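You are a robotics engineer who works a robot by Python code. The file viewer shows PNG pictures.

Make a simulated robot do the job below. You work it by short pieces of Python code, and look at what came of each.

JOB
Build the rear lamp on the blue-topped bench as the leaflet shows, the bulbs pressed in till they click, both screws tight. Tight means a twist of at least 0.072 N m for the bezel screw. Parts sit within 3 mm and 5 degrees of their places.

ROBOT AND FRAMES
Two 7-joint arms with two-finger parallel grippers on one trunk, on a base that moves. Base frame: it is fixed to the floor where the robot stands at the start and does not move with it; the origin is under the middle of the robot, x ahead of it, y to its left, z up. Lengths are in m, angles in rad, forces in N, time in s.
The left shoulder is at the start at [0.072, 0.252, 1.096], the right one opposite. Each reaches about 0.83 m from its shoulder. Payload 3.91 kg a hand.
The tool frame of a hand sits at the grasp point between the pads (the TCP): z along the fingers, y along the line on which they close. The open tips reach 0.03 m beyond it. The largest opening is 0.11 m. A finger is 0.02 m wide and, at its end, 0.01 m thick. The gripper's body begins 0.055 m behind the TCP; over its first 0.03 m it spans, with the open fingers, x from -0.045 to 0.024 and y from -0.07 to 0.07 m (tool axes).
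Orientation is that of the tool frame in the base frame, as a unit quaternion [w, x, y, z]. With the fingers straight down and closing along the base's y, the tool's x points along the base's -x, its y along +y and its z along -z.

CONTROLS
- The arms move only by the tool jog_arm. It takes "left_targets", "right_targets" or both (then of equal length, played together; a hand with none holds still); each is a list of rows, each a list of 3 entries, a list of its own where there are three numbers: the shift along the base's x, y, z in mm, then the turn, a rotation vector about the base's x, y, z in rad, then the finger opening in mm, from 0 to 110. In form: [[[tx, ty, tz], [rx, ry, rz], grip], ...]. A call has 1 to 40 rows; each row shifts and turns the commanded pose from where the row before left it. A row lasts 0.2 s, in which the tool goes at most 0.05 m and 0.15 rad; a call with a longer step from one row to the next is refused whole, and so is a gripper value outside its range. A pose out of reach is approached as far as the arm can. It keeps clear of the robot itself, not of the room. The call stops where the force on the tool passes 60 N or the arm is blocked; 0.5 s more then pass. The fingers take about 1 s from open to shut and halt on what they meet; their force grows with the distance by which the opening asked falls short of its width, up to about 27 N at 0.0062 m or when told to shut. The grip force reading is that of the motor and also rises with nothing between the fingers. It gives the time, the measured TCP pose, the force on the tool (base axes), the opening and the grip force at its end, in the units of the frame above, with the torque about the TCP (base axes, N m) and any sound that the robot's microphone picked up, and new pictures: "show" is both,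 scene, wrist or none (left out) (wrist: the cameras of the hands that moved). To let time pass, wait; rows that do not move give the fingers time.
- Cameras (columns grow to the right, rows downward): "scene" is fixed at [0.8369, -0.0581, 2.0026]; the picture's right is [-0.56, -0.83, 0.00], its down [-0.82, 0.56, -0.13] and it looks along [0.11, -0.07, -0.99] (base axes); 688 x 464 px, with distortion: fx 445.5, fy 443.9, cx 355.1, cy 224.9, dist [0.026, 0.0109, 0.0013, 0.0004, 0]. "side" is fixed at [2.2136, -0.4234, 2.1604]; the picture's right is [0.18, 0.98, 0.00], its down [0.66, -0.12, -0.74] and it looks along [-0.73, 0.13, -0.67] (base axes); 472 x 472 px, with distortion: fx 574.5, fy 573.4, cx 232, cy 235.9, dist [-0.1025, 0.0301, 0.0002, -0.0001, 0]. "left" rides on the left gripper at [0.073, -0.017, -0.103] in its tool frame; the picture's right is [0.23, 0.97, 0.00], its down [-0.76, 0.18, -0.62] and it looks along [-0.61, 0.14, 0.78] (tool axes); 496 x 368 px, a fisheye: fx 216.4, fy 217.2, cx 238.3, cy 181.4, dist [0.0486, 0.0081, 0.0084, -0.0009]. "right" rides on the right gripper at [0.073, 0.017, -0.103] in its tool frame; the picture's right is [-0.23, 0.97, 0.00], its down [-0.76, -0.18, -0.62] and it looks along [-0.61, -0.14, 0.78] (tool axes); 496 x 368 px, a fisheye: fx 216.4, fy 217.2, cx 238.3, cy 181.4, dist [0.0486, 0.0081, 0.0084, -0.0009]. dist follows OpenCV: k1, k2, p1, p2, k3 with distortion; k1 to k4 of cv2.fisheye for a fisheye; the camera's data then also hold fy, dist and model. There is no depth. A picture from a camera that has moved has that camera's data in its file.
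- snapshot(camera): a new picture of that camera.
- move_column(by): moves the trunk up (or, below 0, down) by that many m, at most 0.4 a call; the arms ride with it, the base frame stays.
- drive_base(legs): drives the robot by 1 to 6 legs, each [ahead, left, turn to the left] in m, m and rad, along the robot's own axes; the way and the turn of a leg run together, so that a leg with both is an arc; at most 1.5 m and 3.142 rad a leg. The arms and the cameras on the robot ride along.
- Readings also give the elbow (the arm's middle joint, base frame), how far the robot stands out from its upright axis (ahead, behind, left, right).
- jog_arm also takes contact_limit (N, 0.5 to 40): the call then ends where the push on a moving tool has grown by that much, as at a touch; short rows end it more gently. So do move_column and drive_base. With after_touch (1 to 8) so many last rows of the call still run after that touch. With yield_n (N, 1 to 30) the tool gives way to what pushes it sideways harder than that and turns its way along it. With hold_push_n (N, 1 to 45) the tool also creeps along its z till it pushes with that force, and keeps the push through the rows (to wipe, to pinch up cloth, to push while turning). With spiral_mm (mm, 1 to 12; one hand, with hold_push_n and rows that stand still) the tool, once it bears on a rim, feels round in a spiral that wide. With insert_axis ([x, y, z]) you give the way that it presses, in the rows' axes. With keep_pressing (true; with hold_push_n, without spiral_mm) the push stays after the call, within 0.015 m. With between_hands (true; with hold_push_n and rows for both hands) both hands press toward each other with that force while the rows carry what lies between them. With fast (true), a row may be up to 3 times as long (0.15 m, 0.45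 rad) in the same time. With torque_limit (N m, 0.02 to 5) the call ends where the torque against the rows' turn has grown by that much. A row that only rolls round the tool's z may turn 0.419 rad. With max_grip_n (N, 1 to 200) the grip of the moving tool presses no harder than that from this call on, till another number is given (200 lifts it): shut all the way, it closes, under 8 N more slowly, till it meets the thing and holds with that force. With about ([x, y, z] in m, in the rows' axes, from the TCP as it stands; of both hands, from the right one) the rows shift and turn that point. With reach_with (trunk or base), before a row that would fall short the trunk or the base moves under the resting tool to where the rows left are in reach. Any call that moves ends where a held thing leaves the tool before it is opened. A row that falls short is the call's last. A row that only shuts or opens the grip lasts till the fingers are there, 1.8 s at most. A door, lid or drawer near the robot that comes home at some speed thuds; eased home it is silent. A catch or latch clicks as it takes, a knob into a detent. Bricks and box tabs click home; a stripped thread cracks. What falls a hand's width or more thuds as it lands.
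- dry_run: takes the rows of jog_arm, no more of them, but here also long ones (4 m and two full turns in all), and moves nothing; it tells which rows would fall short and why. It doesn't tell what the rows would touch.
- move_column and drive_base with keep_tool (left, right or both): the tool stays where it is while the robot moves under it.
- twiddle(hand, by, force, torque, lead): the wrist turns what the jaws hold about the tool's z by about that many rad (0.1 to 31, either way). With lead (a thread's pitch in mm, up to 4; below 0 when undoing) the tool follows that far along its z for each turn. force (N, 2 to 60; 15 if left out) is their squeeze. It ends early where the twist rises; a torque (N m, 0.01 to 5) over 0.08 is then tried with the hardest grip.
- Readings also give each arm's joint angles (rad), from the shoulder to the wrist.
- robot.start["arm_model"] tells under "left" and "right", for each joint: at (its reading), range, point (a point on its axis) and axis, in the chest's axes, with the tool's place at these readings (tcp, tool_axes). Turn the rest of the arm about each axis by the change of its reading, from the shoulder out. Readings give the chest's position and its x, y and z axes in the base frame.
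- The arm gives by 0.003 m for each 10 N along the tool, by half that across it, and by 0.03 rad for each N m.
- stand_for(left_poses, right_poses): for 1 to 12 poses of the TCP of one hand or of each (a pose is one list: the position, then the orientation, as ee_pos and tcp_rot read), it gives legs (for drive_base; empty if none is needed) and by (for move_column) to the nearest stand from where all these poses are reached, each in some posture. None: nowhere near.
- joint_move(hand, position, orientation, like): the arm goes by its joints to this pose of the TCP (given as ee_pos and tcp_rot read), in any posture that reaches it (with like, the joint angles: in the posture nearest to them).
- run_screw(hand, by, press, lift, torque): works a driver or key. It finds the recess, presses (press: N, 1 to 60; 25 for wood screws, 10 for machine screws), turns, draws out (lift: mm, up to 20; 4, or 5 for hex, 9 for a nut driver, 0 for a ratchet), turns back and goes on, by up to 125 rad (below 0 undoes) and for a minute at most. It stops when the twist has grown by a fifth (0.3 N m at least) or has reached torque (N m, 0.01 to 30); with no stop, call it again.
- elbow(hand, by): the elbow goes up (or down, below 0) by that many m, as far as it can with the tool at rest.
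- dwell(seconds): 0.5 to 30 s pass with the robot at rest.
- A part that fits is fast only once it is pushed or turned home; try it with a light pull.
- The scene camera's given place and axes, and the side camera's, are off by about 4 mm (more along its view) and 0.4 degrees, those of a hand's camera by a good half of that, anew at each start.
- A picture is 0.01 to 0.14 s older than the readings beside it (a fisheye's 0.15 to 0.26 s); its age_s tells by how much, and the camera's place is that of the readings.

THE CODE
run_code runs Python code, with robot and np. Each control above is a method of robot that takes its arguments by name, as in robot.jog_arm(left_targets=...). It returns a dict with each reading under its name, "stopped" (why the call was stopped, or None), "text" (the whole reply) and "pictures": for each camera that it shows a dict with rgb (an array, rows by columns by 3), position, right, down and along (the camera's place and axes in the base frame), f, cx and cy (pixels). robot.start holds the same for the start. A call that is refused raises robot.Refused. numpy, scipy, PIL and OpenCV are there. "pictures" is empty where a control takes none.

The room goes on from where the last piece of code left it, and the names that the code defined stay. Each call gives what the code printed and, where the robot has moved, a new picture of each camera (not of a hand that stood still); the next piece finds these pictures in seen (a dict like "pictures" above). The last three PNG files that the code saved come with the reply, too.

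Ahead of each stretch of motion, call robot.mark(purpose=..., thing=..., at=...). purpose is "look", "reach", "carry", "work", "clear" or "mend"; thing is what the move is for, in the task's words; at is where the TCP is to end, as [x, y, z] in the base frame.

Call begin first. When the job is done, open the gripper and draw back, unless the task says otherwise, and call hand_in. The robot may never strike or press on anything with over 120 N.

Request:
begin()

```text
The code runs in /workdir/runs/start0.
time: 0.0
left_ee_pos: [0.4345, 0.2322, 1.0814]
left_tcp_rot: [-0.001, 0.0, 1.0, -0.001]
left_wrist_force: [0.9, 0.6, -0.4]
left_torque: [0.02, -0.01, -0.02]
left_gripper_width: 0.1101
left_grip_force: 0.1
left_joint angles: [2.403, 0.878, -1.393, 1.976, 1.929, -1.862, 1.169]
left_elbow: [0.2924, 0.4876, 1.1715]
right_ee_pos: [0.2654, -0.1358, 1.1253]
right_tcp_rot: [0.001, 0.001, 1.0, 0.0]
right_wrist_force: [0.2, -0.5, -0.6]
right_torque: [0.02, 0.0, 0.0]
right_gripper_width: 0.1102
right_grip_force: 0.0
right_joint angles: [2.264, 0.485, -0.848, 2.309, -0.864, 2.011, -1.096]
right_elbow: [0.3683, -0.3844, 1.167]
trunk travel left (down, up): [-0.36, 0.154]
robot x, y, heading: [-0.0013, -0.0021, 0.0]
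stands out: [0.483, 0.304, 0.558, 0.463]
chest position: [0.0545, -0.0003, 1.1058]
chest axes: [[0.8654, 0.0, -0.501], [0.0, 1.0, 0.0], [0.501, 0.0, 0.8654]]
at 0 s; pictures: scene, right, left, side
```

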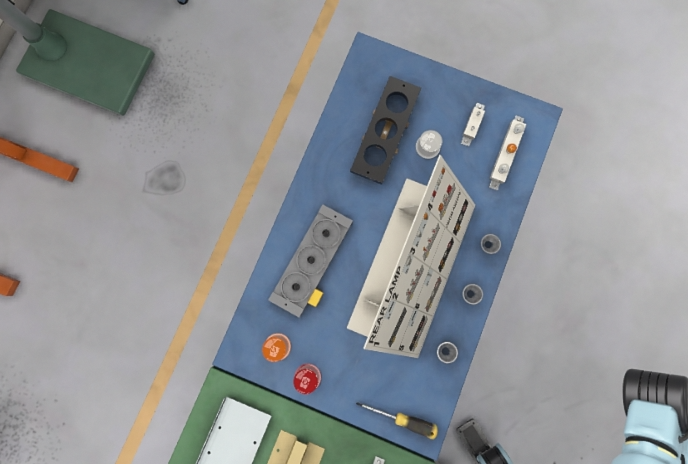

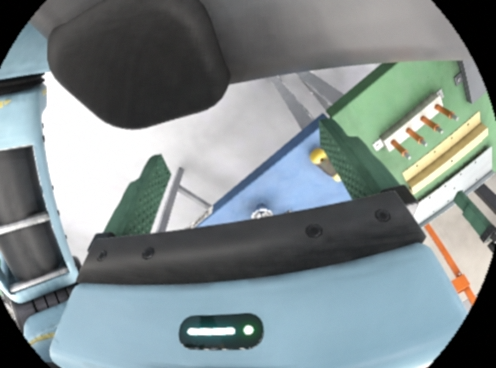

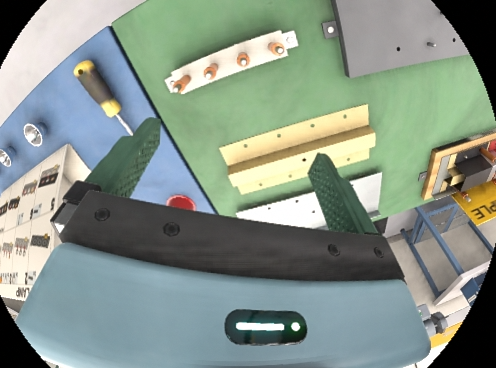

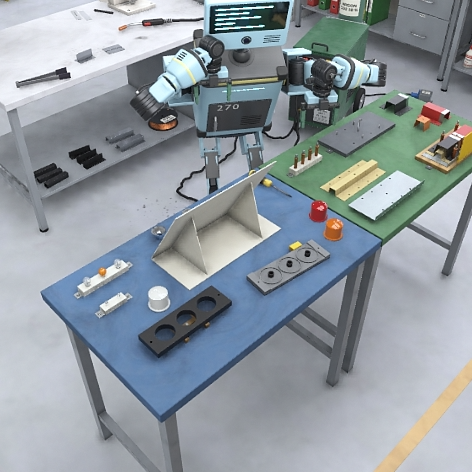

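```python
import numpy as np, cv2
from PIL import Image
print(robot.start.keys())
P=robot.start['pictures']
for k,v in P.items():
    print(k,{a:(b if a!='rgb' else b.shape) for a,b in v.items()})
def crop(img,x0,y0,x1,y1,s,name,rot=None):
    c=Image.fromarray(img[y0:y1,x0:x1]).resize((int((x1-x0)*s),int((y1-y0)*s)),Image.LANCZOS)
    if rot: c=c.rotate(rot,expand=True,resample=Image.BICUBIC)
    c.save(name)
crop(P['scene']['rgb'],340,140,500,370,6,'a.png',rot=-68)
crop(P['scene']['rgb'],330,50,560,230,5,'b.png')
crop(P['scene']['rgb'],230,190,500,450,4,'c.png')
print(robot.start['arm_model'])
```

```text
dict_keys(['stopped', 'text', 'time', 'left_ee_pos', 'left_tcp_rot', 'left_wrist_force', 'left_torque', 'left_gripper_width', 'left_grip_force', 'left_joint angles', 'left_elbow', 'right_ee_pos', 'right_tcp_rot', 'right_wrist_force', 'right_torque', 'right_gripper_width', 'right_grip_force', 'right_joint angles', 'right_elbow', 'trunk travel left (down, up)', 'robot x, y, heading', 'stands out', 'chest position', 'chest axes', 'pictures', 'arm_model'])
scene {'position': array([ 0.8369, -0.0581,  2.0026]), 'right': array([-0.5644, -0.8255,  0.    ]), 'down': array([-0.8188,  0.5598, -0.1275]), 'along': array([ 0.1053, -0.072 , -0.9918]), 'f': 445.5, 'cx': 355.1, 'cy': 224.9, 'fy': 443.9, 'dist': array([0.026 , 0.0109, 0.0013, 0.0004, 0.    ]), 'model': 'radial', 'age_s': 0.044, 'rgb': (464, 688, 3)}
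right {'position': array([ 0.1925, -0.1202,  1.2283]), 'right': array([ 2.284e-01,  9.736e-01, -1.000e-04]), 'down': array([ 0.7611, -0.1785,  0.6237]), 'along': array([ 0.6072, -0.1426, -0.7816]), 'f': 216.4, 'cx': 238.3, 'cy': 181.4, 'fy': 217.2, 'dist': array([ 0.0486,  0.0081,  0.0084, -0.0009]), 'model': 'fisheye', 'age_s': 0.219, 'rgb': (368, 496, 3)}
left {'position': array([0.3619, 0.2146, 1.1841]), 'right': array([-0.2279,  0.9737, -0.0017]), 'down': array([0.7614, 0.1792, 0.623 ]), 'along': array([ 0.6069,  0.1407, -0.7822]), 'f': 216.4, 'cx': 238.3, 'cy': 181.4, 'fy': 217.2, 'dist': array([ 0.0486,  0.0081,  0.0084, -0.0009]), 'model': 'fisheye', 'age_s': 0.224, 'rgb': (368, 496, 3)}
side {'position': array([ 2.2136, -0.4234,  2.1604]), 'right': array([0.1786, 0.9839, 0.    ]), 'down': array([ 0.6569, -0.1192, -0.7445]), 'along': array([-0.7325,  0.133 , -0.6676]), 'f': 574.5, 'cx': 232.0, 'cy': 235.9, 'fy': 573.4, 'dist': array([-1.025e-01,  3.010e-02,  2.000e-04, -1.000e-04,  0.000e+00]), 'model': 'radial', 'age_s': 0.033, 'rgb': (472, 472, 3)}
{'left': {'at': [2.40297, 0.87738, -1.39365, 1.97501, 1.92859, -1.86296, 1.16972], 'range': [[-1.15192, 2.96706], [-0.40143, 2.56563], [-2.56563, 2.56563], [0.03491, 2.51327], [-2.86234, 2.86234], [-2.00713, 2.00713], [-3.00197, 3.00197]], 'point': [[0.02, 0.182, 0.0], [0.02, 0.252, 0.0], [0.063, 0.3288, 0.0472], [0.1746, 0.4891, 0.1776], [0.2086, 0.4162, 0.2417], [0.2461, 0.2322, 0.3332], [0.2736, 0.2321, 0.2855]], 'axis': [[0.0, -1.0, 0.0], [-0.7393, 0.0, 0.6733], [-0.4304, -0.769, -0.4726], [0.819, -0.1127, -0.5626], [-0.1795, 0.881, -0.4378], [-0.7973, -0.391, -0.4599], [-0.5002, 0.0015, 0.8659]], 'slides': [False, False, False, False, False, False, False], 'tcp': [0.3412, 0.2319, 0.1686], 'tool_axes': [[-0.8659,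 -0.0006, -0.5002], [0.0002, 1.0, -0.0016], [0.5002, -0.0015, -0.8659]]}, 'right': {'at': [2.26439, 0.4845, -0.84893, 2.30872, -0.86429, 2.00992, -1.09589], 'range': [[-1.15192, 2.96706], [-0.40143, 2.56563], [-2.56563, 2.56563], [0.03491, 2.51327], [-2.86234, 2.86234], [-2.00713, 2.00713], [-3.00197, 3.00197]], 'point': [[0.02, -0.182, 0.0], [0.02, -0.252, 0.0], [0.0879, -0.2985, 0.0565], [0.2419, -0.3871, 0.2102], [0.1977, -0.3049, 0.2533], [0.0783, -0.1368, 0.2869], [0.1058, -0.1368, 0.2393]], 'axis': [[0.0, -1.0, 0.0], [0.6393, 0.0, -0.7689], [0.6805, -0.4657, 0.5658], [-0.7165, -0.5848, 0.3804], [-0.5715, 0.8047, 0.1606], [-0.7694, -0.4574, -0.4459], [0.5013, 0.0003, -0.8653]], 'slides': [False, False, False, False, False, False, False], 'tcp': [0.1735, -0.1367, 0.1225], 'tool_axes': [[-0.8653, -0.0001, -0.5013], [-0.0003, 1.0, 0.0002], [0.5013, 0.0003, -0.8653]]}}
at 0 s; pictures: a.png, b.png, c.png
```

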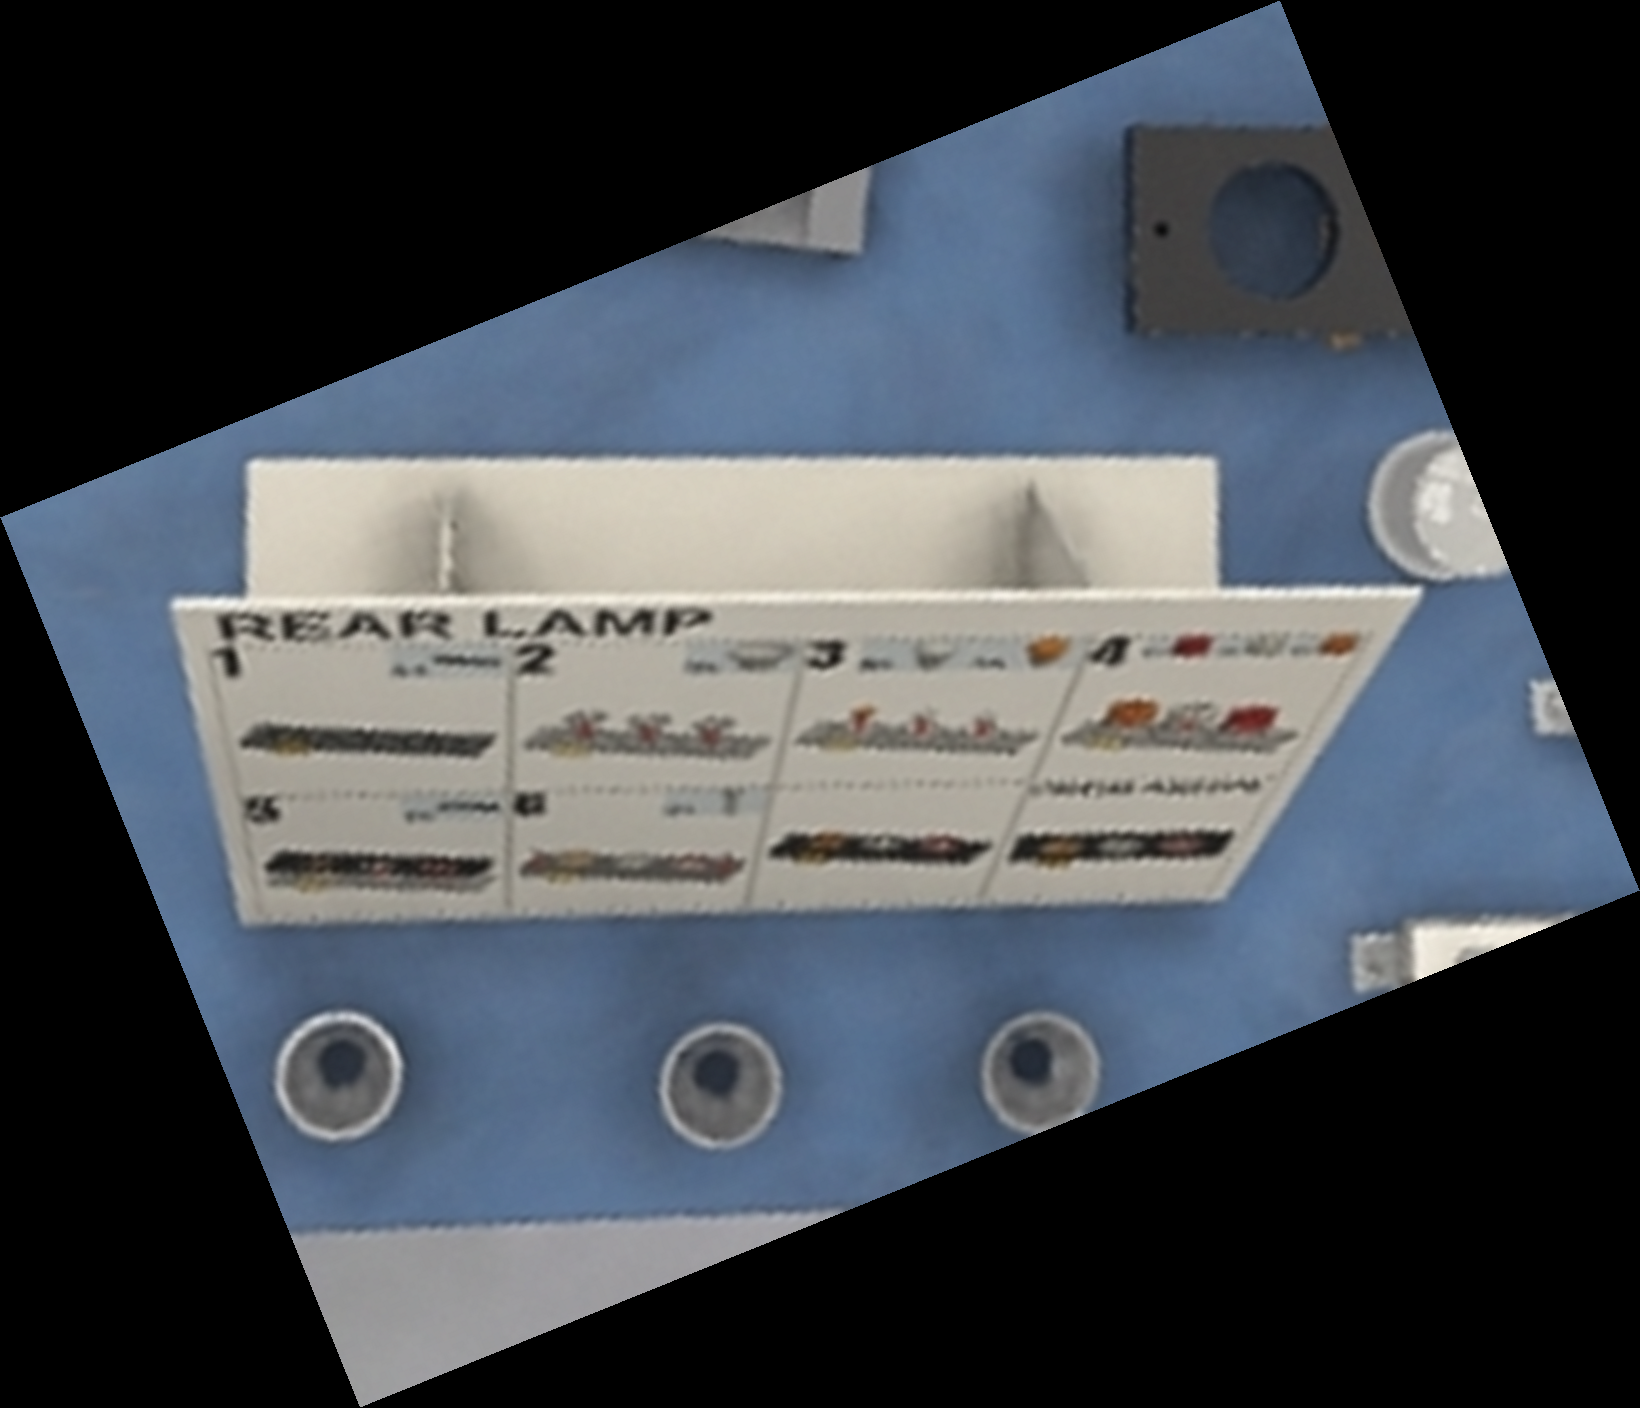

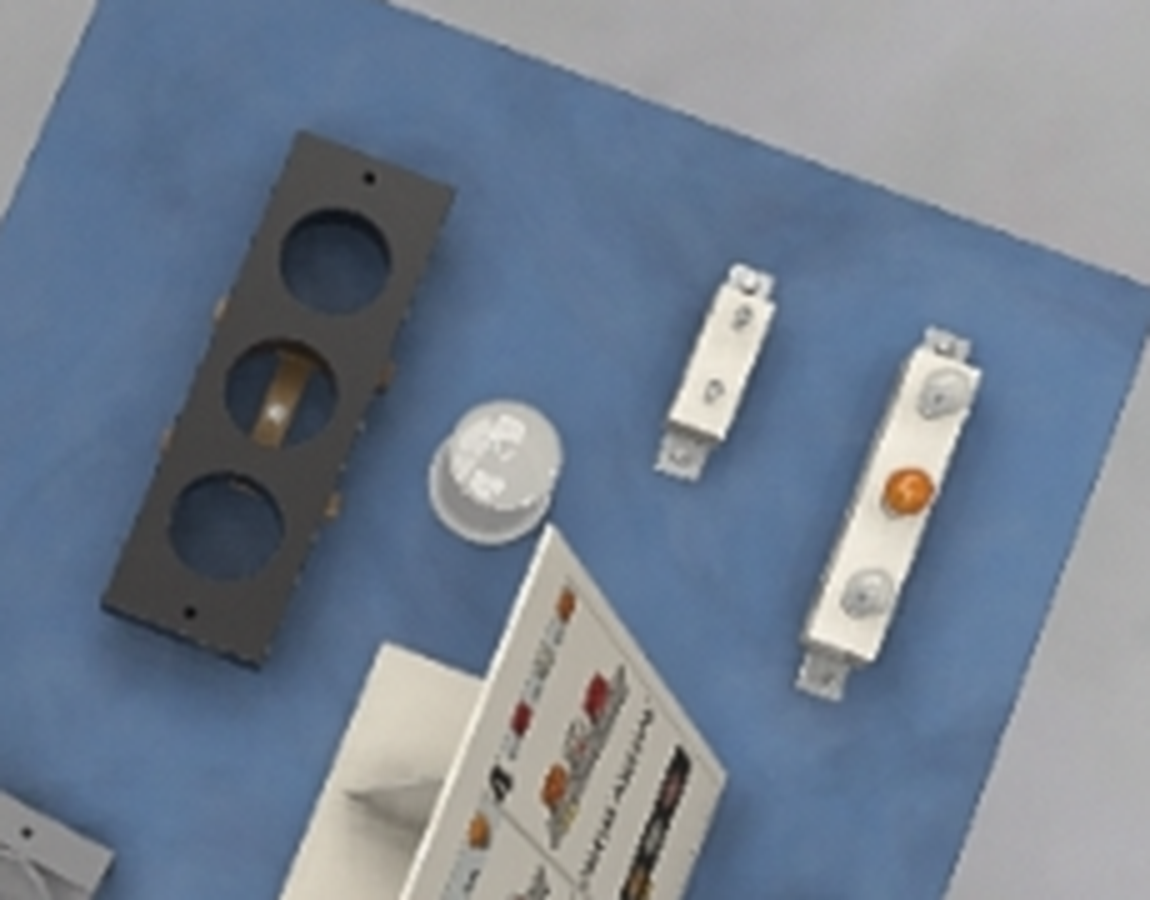

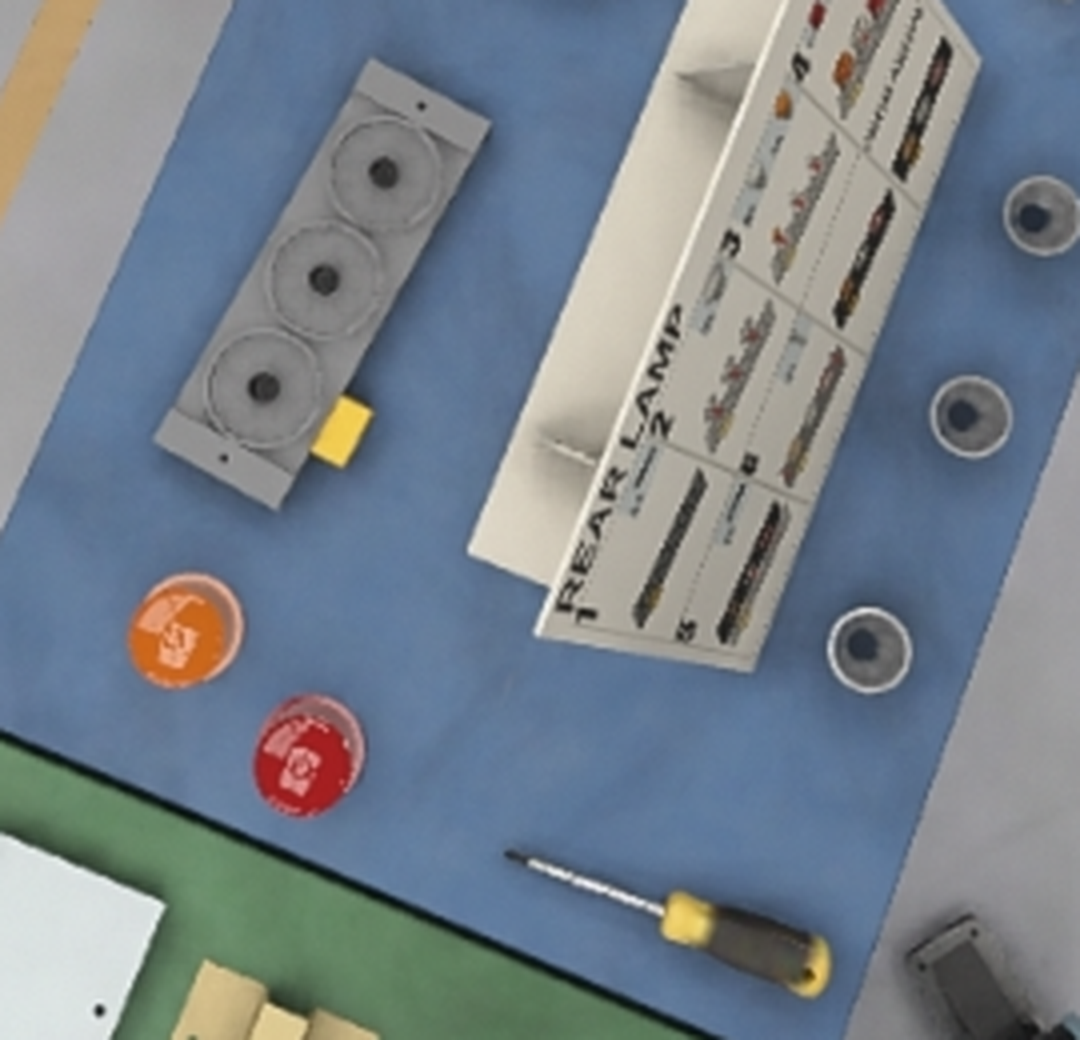

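```python
def snap(cam):
    r=robot.snapshot(camera=cam)
    return r['pictures'][cam]
def avg(cam,n=6):
    ps=[snap(cam) for i in range(n)]
    p=dict(ps[-1]); p['rgb']=np.mean([q['rgb'].astype(float) for q in ps],0).round().astype(np.uint8)
    return p
S0=avg('scene',8); D0=avg('side',8)
def Kmat(c): return np.array([[c['f'],0,c['cx']],[0,c['fy'],c['cy']],[0,0,1.]])
def Rm(c): return np.array([c['right'],c['down'],c['along']])
def ray(c,uv):
    uv=np.array(uv,float).reshape(-1,1,2)
    if c['model']=='fisheye':
        n=cv2.fisheye.undistortPoints(uv,Kmat(c),np.array(c['dist'],float))
    else:
        n=cv2.undistortPoints(uv,Kmat(c),np.array(c['dist'],float))
    n=n.reshape(-1,2); d=np.c_[n,np.ones(len(n))]@Rm(c)
    d/=np.linalg.norm(d,axis=1)[:,None]
    return d if len(d)>1 else d[0]
def proj(c,X):
    X=np.array(X,float).reshape(-1,3)
    Y=(X-c['position'])@Rm(c).T
    if c['model']=='fisheye':
        r=np.hypot(Y[:,0],Y[:,1]); th=np.arctan2(r,Y[:,2]); k=c['dist']
        td=th*(1+k[0]*th**2+k[1]*th**4+k[2]*th**6+k[3]*th**8)
        s=td/np.maximum(r,1e-12)
        uv=np.c_[c['f']*Y[:,0]*s+c['cx'],c['fy']*Y[:,1]*s+c['cy']]
    else:
        uv=cv2.projectPoints(Y,np.zeros(3),np.zeros(3),Kmat(c),np.array(c['dist'],float))[0].reshape(-1,2)
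    return uv if len(uv)>1 else uv[0]
def onz(c,uv,z):
    d=np.atleast_2d(ray(c,uv)); t=(z-c['position'][2])/d[:,2]
    X=c['position']+t[:,None]*d
    return X if len(X)>1 else X[0]
def tri(*obs):
    A=np.zeros((3,3));b=np.zeros(3)
    for c,uv in obs:
        d=ray(c,uv);M=np.eye(3)-np.outer(d,d);A+=M;b+=M@c['position']
    X=np.linalg.solve(A,b)
    return X,[np.round(proj(c,X)-np.array(uv),2) for c,uv in obs]
from PIL import ImageDraw
def gcrop(img,x0,y0,x1,y1,s,name,step=10,pts=None,gamma=1.0):
    a=img[y0:y1,x0:x1]
    if gamma!=1: a=(255*(a/255.)**gamma).astype(np.uint8)
    c=Image.fromarray(a).resize((int((x1-x0)*s),int((y1-y0)*s)),Image.BICUBIC)
    d=ImageDraw.Draw(c)
    for x in range((x0//step+1)*step,x1,step):
        X=(x-x0+.5)*s; d.line([X,0,X,8],fill=(255,255,0)); d.text((X+2,8),str(x),fill=(255,255,0))
    for y in range((y0//step+1)*step,y1,step):
        Y=(y-y0+.5)*s; d.line([0,Y,8,Y],fill=(255,255,0)); d.text((10,Y-5),str(y),fill=(255,255,0))
    if pts is not None:
        for u,v in np.atleast_2d(pts):
            X=(u-x0+.5)*s;Y=(v-y0+.5)*s
            d.ellipse([X-1.5,Y-1.5,X+1.5,Y+1.5],fill=(255,0,255))
    c.save(name)
gcrop(D0['rgb'],60,230,250,380,6,'a.png')
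gcrop(D0['rgb'],220,150,390,320,6,'b.png')
gcrop(D0['rgb'],130,60,330,260,5,'c.png')
```

```text
at 0 s; pictures: a.png, b.png, c.png
```

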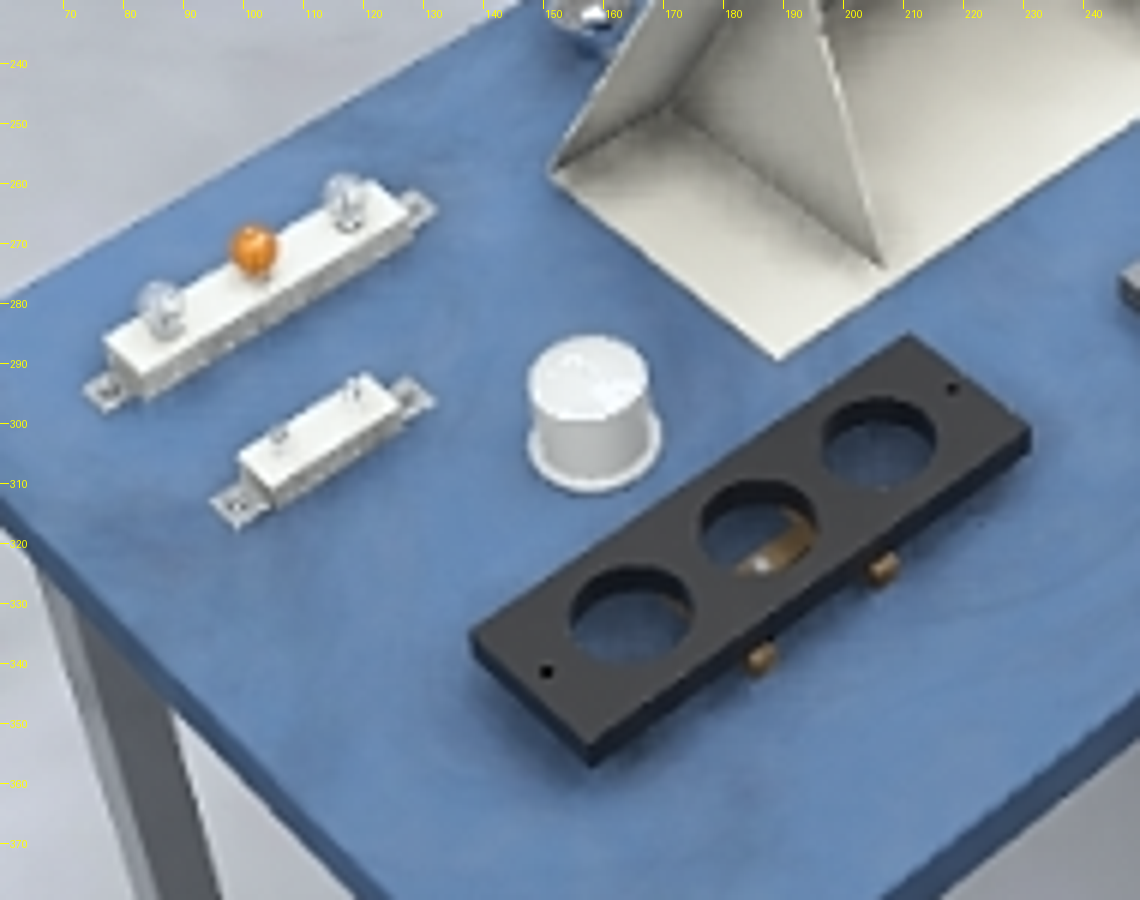

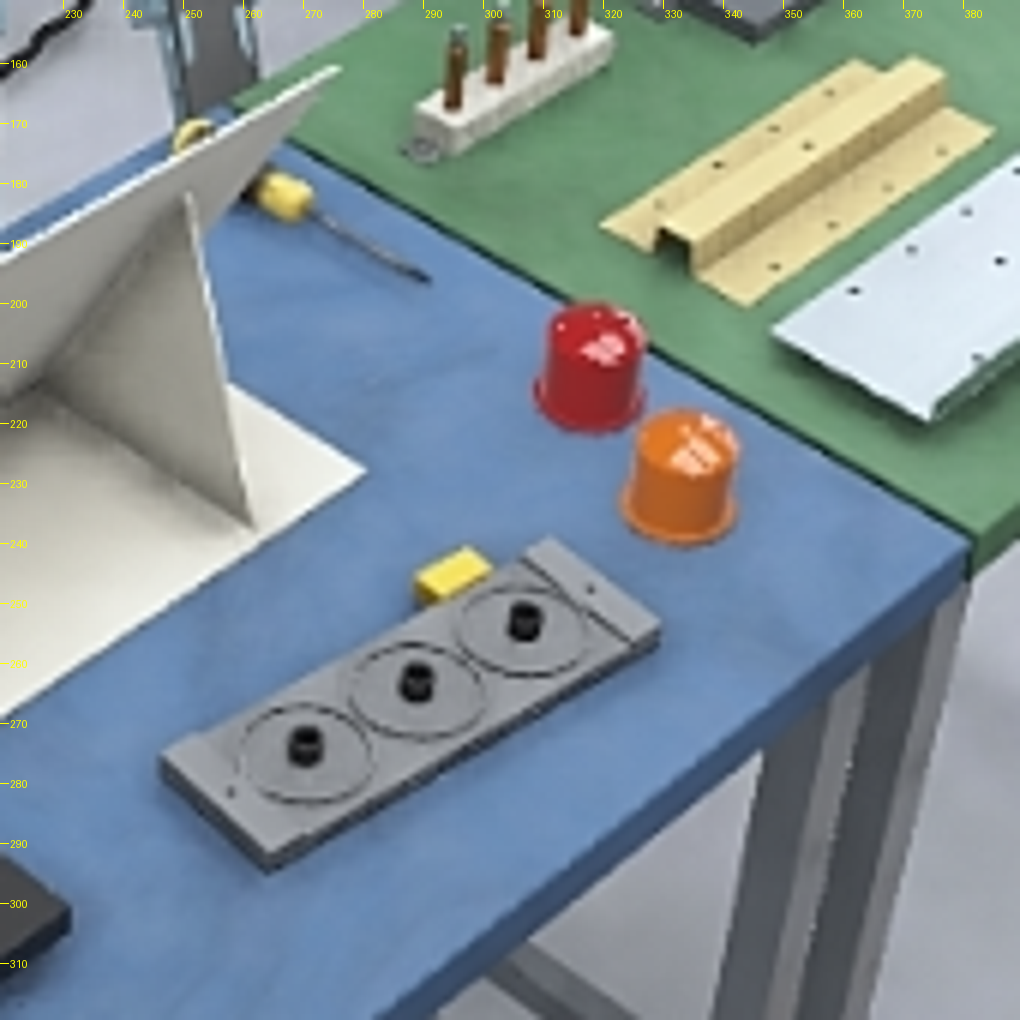

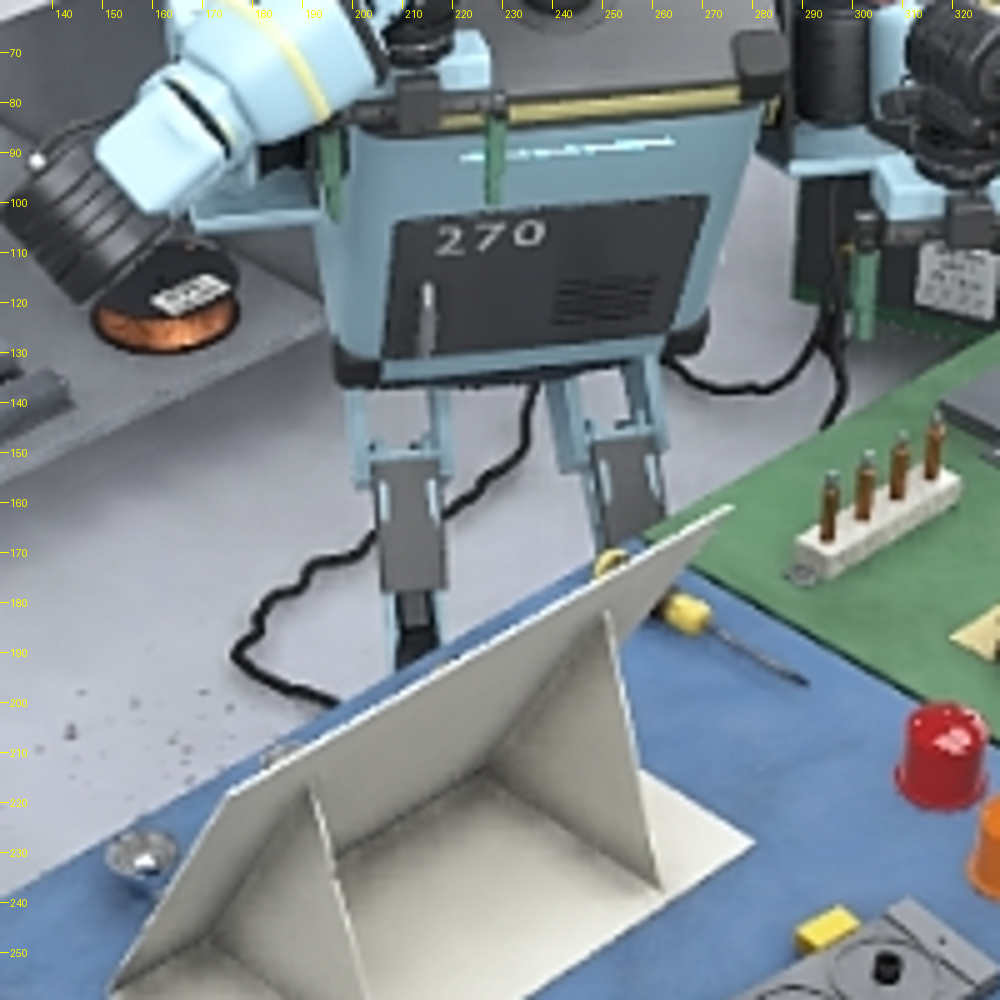

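```python
gcrop(S0['rgb'],250,190,370,330,8,'a.png')
gcrop(S0['rgb'],340,60,540,200,6,'b.png')
gcrop(S0['rgb'],330,220,520,450,5,'c.png')
```

```text
at 0 s; pictures: a.png, b.png, c.png
```

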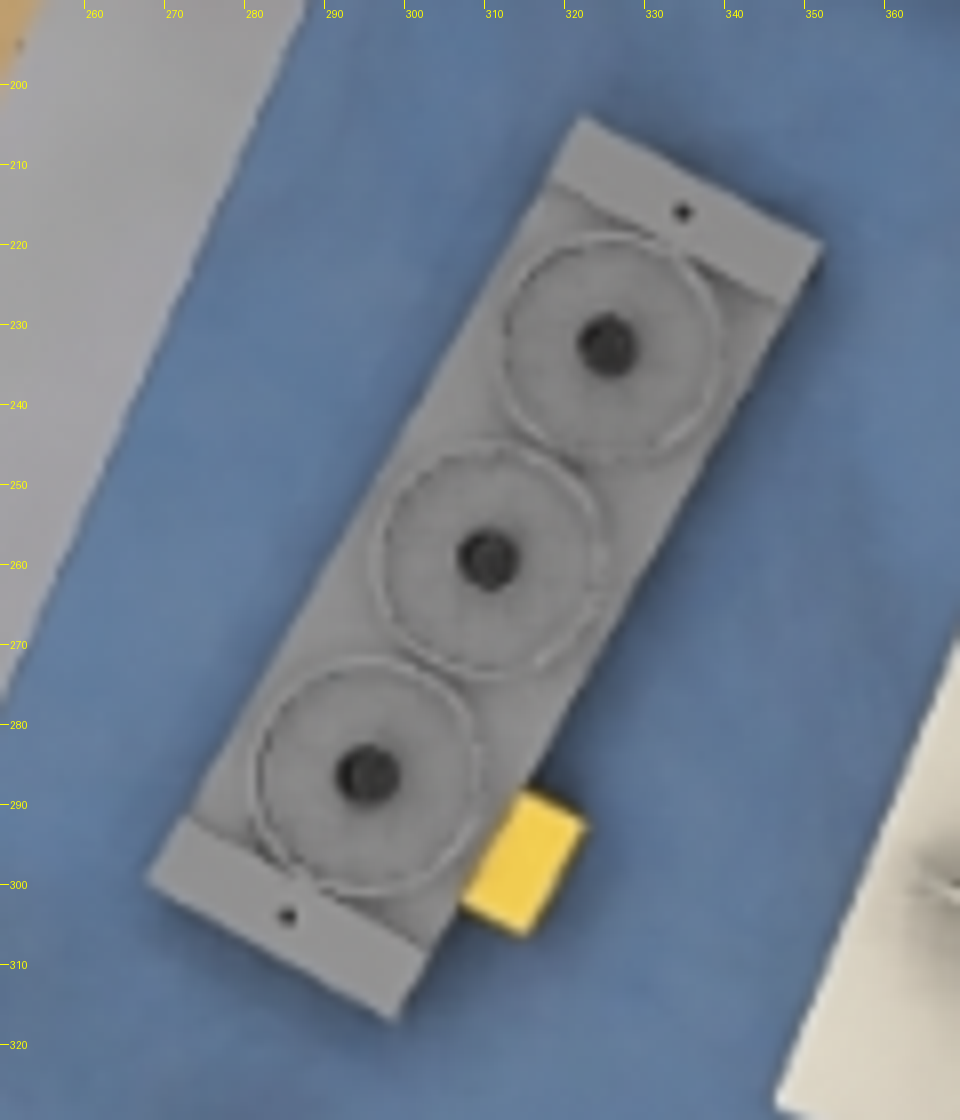

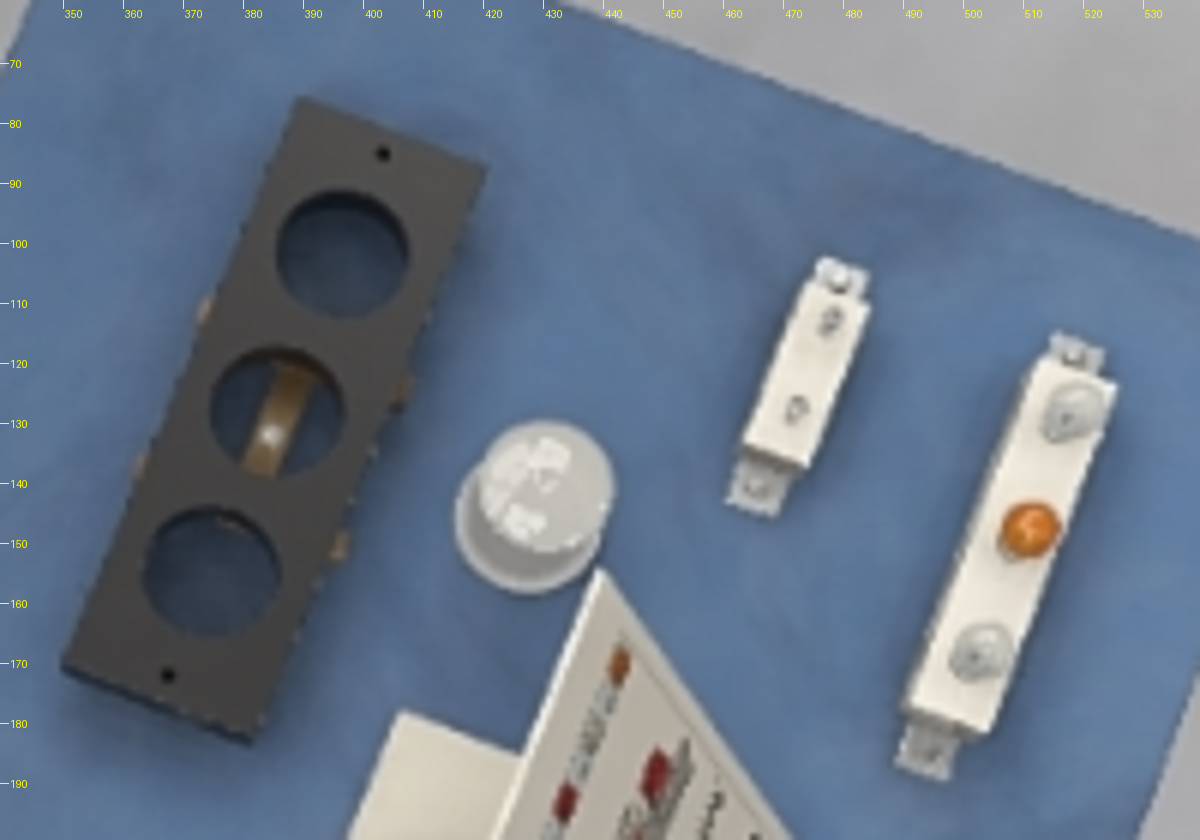

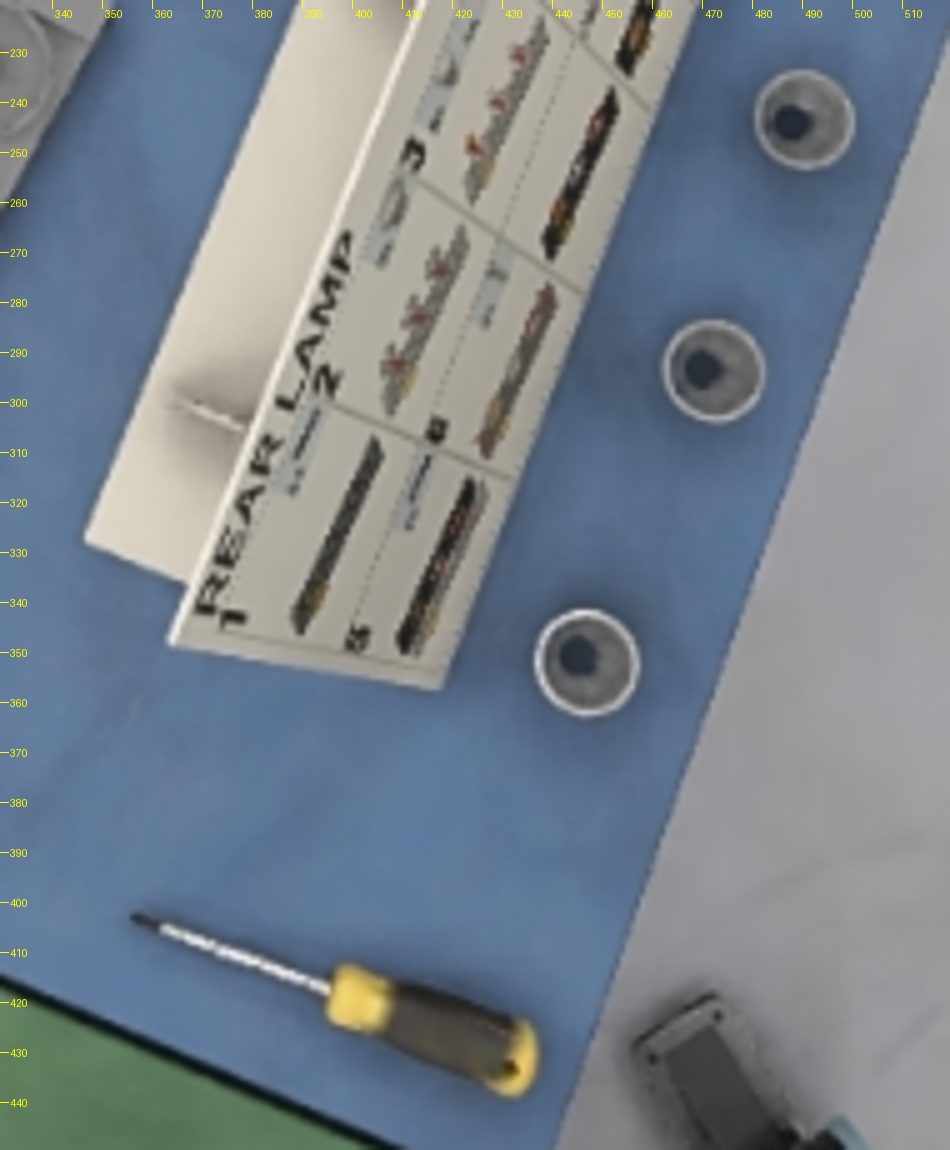

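```python
np.set_printoptions(precision=4,suppress=True,linewidth=160)
def px(x0,y0,s,X,Y): return (x0+X/s-.5,y0+Y/s-.5)
sa=lambda X,Y:px(250,190,8,X,Y); sb=lambda X,Y:px(340,60,6,X,Y); sc=lambda X,Y:px(330,220,5,X,Y)
da=lambda X,Y:px(60,230,6,X,Y); db=lambda X,Y:px(220,150,6,X,Y); dc=lambda X,Y:px(130,60,5,X,Y)
M={
'h_hole_far':(sa(683,212),db(232,792)),
'h_hole_near':(sa(288,916),db(590,589)),
'h_c1':(sa(583,114),db(270,853)),
'h_c2':(sa(825,243),db(160,760)),
'h_c3':(sa(397,1022),db(550,537)),
'h_c4':(sa(145,879),db(661,625)),
'sock_far':(sa(607,346),db(305,738)),
'sock_mid':(sa(488,560),db(417,674)),
'sock_near':(sa(366,776),db(525,613)),
'bz_hole1':(sb(383,153),da(546,671)),
'bz_hole2':(sb(168,675),da(952,388)),
'bz_c1':(sb(298,96),da(590,746)),
'bz_c2':(sb(488,166),da(470,636)),
'bz_c3':(sb(255,735),da(909,334)),
'bz_c4':(sb(62,661),da(1031,428)),
'white_top':(sb(547,486),da(589,378)),
'bulb_or':(sb(1031,529),da(254,248)),
'bulb_1':(sb(1075,410),da(160,304)),
'bulb_3':(sb(984,651),da(347,195)),
'screw1':(sb(831,321),da(280,434)),
'screw2':(sb(796,409),da(354,390)),
'lf_base1':(sb(402,711),da(779,360)),
'lf_base2':(sc(85,540),db(366,470)),
'lf_top1':(sb(601,568),dc(230,793)),
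'lf_top2':(sc(170,644),dc(732,507)),
'tip':(sc(132,916),db(431,279)),
'refl3':(sc(805,119),dc(142,853)),
'benchc1':((359.5,32.5),(161.5,414)),
'benchc2':((563,108),(40.5,291.5)),
'benchc3':((213,366),(381.5,239.5)),
'orange_top':((274.3,349.7),db(686,445)),
'red_top':((305.8,381.2),db(594,335)),
}
T={}
for k,(a,b) in M.items():
    X,e=tri((S0,a),(D0,b));T[k]=X;print(k,X,e)
```

```text
h_hole_far [ 1.0068 -0.116   0.8538] [array([ 1.78, -0.67]), array([1.59, 0.09])]
h_hole_near [0.8897 0.1136 0.854 ] [array([ 1.99, -0.79]), array([ 1.61, -0.12])]
h_c1 [ 1.0523 -0.1066  0.8539] [array([ 1.54, -0.58]), array([1.41, 0.07])]
h_c2 [ 0.9729 -0.1481  0.8493] [array([ 1.54, -0.58]), array([1.36, 0.12])]
h_c3 [0.8427 0.1039 0.8527] [array([ 1.85, -0.74]), array([ 1.48, -0.1 ])]
h_c4 [0.925  0.1442 0.8543] [array([ 2.15, -0.85]), array([ 1.74, -0.18])]
sock_far [ 0.983  -0.0713  0.8622] [array([ 1.95, -0.73]), array([1.71, 0.05])]
sock_mid [ 0.9471 -0.0014  0.8629] [array([ 1.9 , -0.72]), array([ 1.62, -0.01])]
sock_near [0.912  0.0684 0.8638] [array([ 1.82, -0.71]), array([ 1.5 , -0.08])]
bz_hole1 [ 1.1954 -0.4653  0.8692] [array([ 1.94, -0.87]), array([1.93, 0.46])]
bz_hole2 [ 1.0527 -0.2502  0.8705] [array([ 1.75, -0.68]), array([1.6 , 0.22])]
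bz_c1 [ 1.2398 -0.4495  0.8667] [array([ 1.67, -0.75]), array([1.71, 0.38])]
bz_c2 [ 1.1653 -0.5005  0.8657] [array([ 1.56, -0.71]), array([1.51, 0.4 ])]
bz_c3 [ 1.01   -0.2661  0.8684] [array([ 1.58, -0.61]), array([1.42, 0.22])]
bz_c4 [ 1.0843 -0.2158  0.8685] [array([ 1.64, -0.63]), array([1.53, 0.17])]
white_top [ 1.0269 -0.4303  0.8843] [array([ 1.65, -0.68]), array([1.46, 0.37])]
bulb_or [ 0.8941 -0.5963  0.8731] [array([ 2.  , -0.79]), array([1.55, 0.58])]
bulb_1 [ 0.9265 -0.6451  0.8723] [array([ 2.16, -0.89]), array([1.69, 0.66])]
bulb_3 [ 0.8619 -0.5468  0.8728] [array([ 1.87, -0.71]), array([1.44, 0.51])]
screw1 [ 1.0207 -0.5857  0.8644] [array([ 2.19, -0.95]), array([1.88, 0.64])]
screw2 [ 0.9968 -0.5484  0.8646] [array([ 1.96, -0.83]), array([1.67, 0.54])]
lf_base1 [ 0.9869 -0.332   0.8367] [array([ 1.52, -0.59]), array([1.36, 0.26])]
lf_base2 [0.7528 0.02   0.8385] [array([ 1.95, -0.76]), array([1.54, 0.01])]
lf_top1 [ 0.9548 -0.3549  1.1058] [array([ 1.68, -0.68]), array([1.24, 0.33])]
lf_top2 [ 0.7199 -0.0031  1.1021] [array([ 2.13, -0.82]), array([1.39, 0.02])]
tip [0.5891 0.1024 0.8434] [array([ 2.19, -0.92]), array([ 1.58, -0.05])]
refl3 [ 0.7219 -0.4046  0.8657] [array([ 2.12, -0.7 ]), array([1.54, 0.46])]
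benchc1 [ 1.4045 -0.4618  0.8298] [array([ 0.26, -0.16]), array([0.32, 0.07])]
benchc2 [ 0.9073 -0.7982  0.8288] [array([ 1.59, -0.68]), array([1.2 , 0.55])]
benchc3 [0.8652 0.3531 0.831 ] [array([ 1.82, -0.81]), array([ 1.34, -0.29])]
orange_top [0.8118 0.1914 0.8825] [array([ 2.18, -0.93]), array([ 1.64, -0.21])]
red_top [0.7068 0.1684 0.8831] [array([ 2.28, -1.  ]), array([ 1.66, -0.17])]
at 0 s; pictures: none, as the robot has not moved
```

```python
from scipy.spatial.transform import Rotation as Rot
U=np.array([0.555,-0.832,0]);U/=np.linalg.norm(U);N=np.array([-U[1],U[0],0]);Z=np.array([0,0,1.])
def un(X): X=np.array(X); return np.array([X@U,X@N,X[2]])
def fromun(u,n,z): return u*U+n*N+z*Z
for k in T: print(k,un(T[k]))
def Rdown(yaw): # yaw 0: camera toward -x
    return Rot.from_euler('z',yaw).as_matrix()@np.diag([-1.,1,-1])
def quat(R):
    q=Rot.from_matrix(R).as_quat(); return [q[3],q[0],q[1],q[2]]
def q2R(q): return Rot.from_quat([q[1],q[2],q[3],q[0]]).as_matrix()
yawN=np.arctan2(N[1],N[0]);print(yawN)
for uv in [(458,430),(473,418),(496,444),(480,463)]: print('foot',onz(S0,uv,0.05),onz(S0,uv,0.15))
def pose(p,yaw): return list(map(float,p))+list(map(float,quat(Rdown(yaw))))
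H=[pose(T[k]+[0,0,0.02],yawN) for k in ['sock_far','sock_mid','sock_near']]
print(robot.stand_for(left_poses=H)['text'])
print(robot.stand_for(right_poses=H)['text'])
H2=[pose(T[k]+[0,0,0.2],yawN) for k in ['h_hole_far','h_hole_near']]
print(robot.stand_for(left_poses=H+H2)['text'])
gcrop(D0['rgb'],100,0,420,240,4,'a.png',step=20)
gcrop(P['right']['rgb'],0,0,496,368,2.5,'b.png',step=20)
gcrop(P['left']['rgb'],0,0,496,368,2.5,'c.png',step=20)
```

```text
h_hole_far [0.6552 0.7732 0.8538]
h_hole_near [0.3992 0.8032 0.854 ]
h_c1 [0.6726 0.8163 0.8539]
h_c2 [0.6631 0.7272 0.8493]
h_c3 [0.3812 0.7587 0.8527]
h_c4 [0.3933 0.8495 0.8543]
sock_far [0.6048 0.7781 0.8622]
sock_mid [0.5268 0.7871 0.8629]
sock_near [0.4492 0.7966 0.8638]
bz_hole1 [1.0505 0.7363 0.8692]
bz_hole2 [0.7924 0.7369 0.8705]
bz_c1 [1.0619 0.7819 0.8667]
bz_c2 [1.063  0.6917 0.8657]
bz_c3 [0.7818 0.6925 0.8684]
bz_c4 [0.7812 0.7823 0.8685]
white_top [0.9278 0.6155 0.8843]
bulb_or [0.9923 0.4129 0.8731]
bulb_1 [1.0508 0.4127 0.8723]
bulb_3 [0.9332 0.4136 0.8728]
screw1 [1.0537 0.5241 0.8644]
screw2 [1.0093 0.5249 0.8646]
lf_base1 [0.8239 0.6367 0.8367]
lf_base2 [0.4012 0.6374 0.8385]
lf_top1 [0.8251 0.5974 1.1058]
lf_top2 [0.4021 0.5972 1.1021]
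tip [0.2417 0.5469 0.8434]
refl3 [0.7371 0.376  0.8657]
benchc1 [1.1636 0.9121 0.8298]
benchc2 [1.1675 0.3118 0.8288]
benchc3 [0.1864 0.9157 0.831 ]
orange_top [0.2913 0.7815 0.8825]
red_top [0.2521 0.6814 0.8831]
0.5882799191255946
foot [ 0.0959 -0.0669  0.05  ] [ 0.1338 -0.0664  0.15  ]
foot [ 0.099  -0.1463  0.05  ] [ 0.1368 -0.1418  0.15  ]
foot [-0.0344 -0.1639  0.05  ] [ 0.0102 -0.1584  0.15  ]
foot [-0.056  -0.0657  0.05  ] [-0.0103 -0.0653  0.15  ]
legs: [[0.45, -0.375, 0.0]]
by: 0.0
legs: [[0.225, -0.225, 0.0], [0.0, 0.0, 1.571]]
by: 0.0
legs: [[0.45, -0.375, 0.0]]
by: 0.0
at 0 s; pictures: scene, side, a.png, b.png, c.png
```

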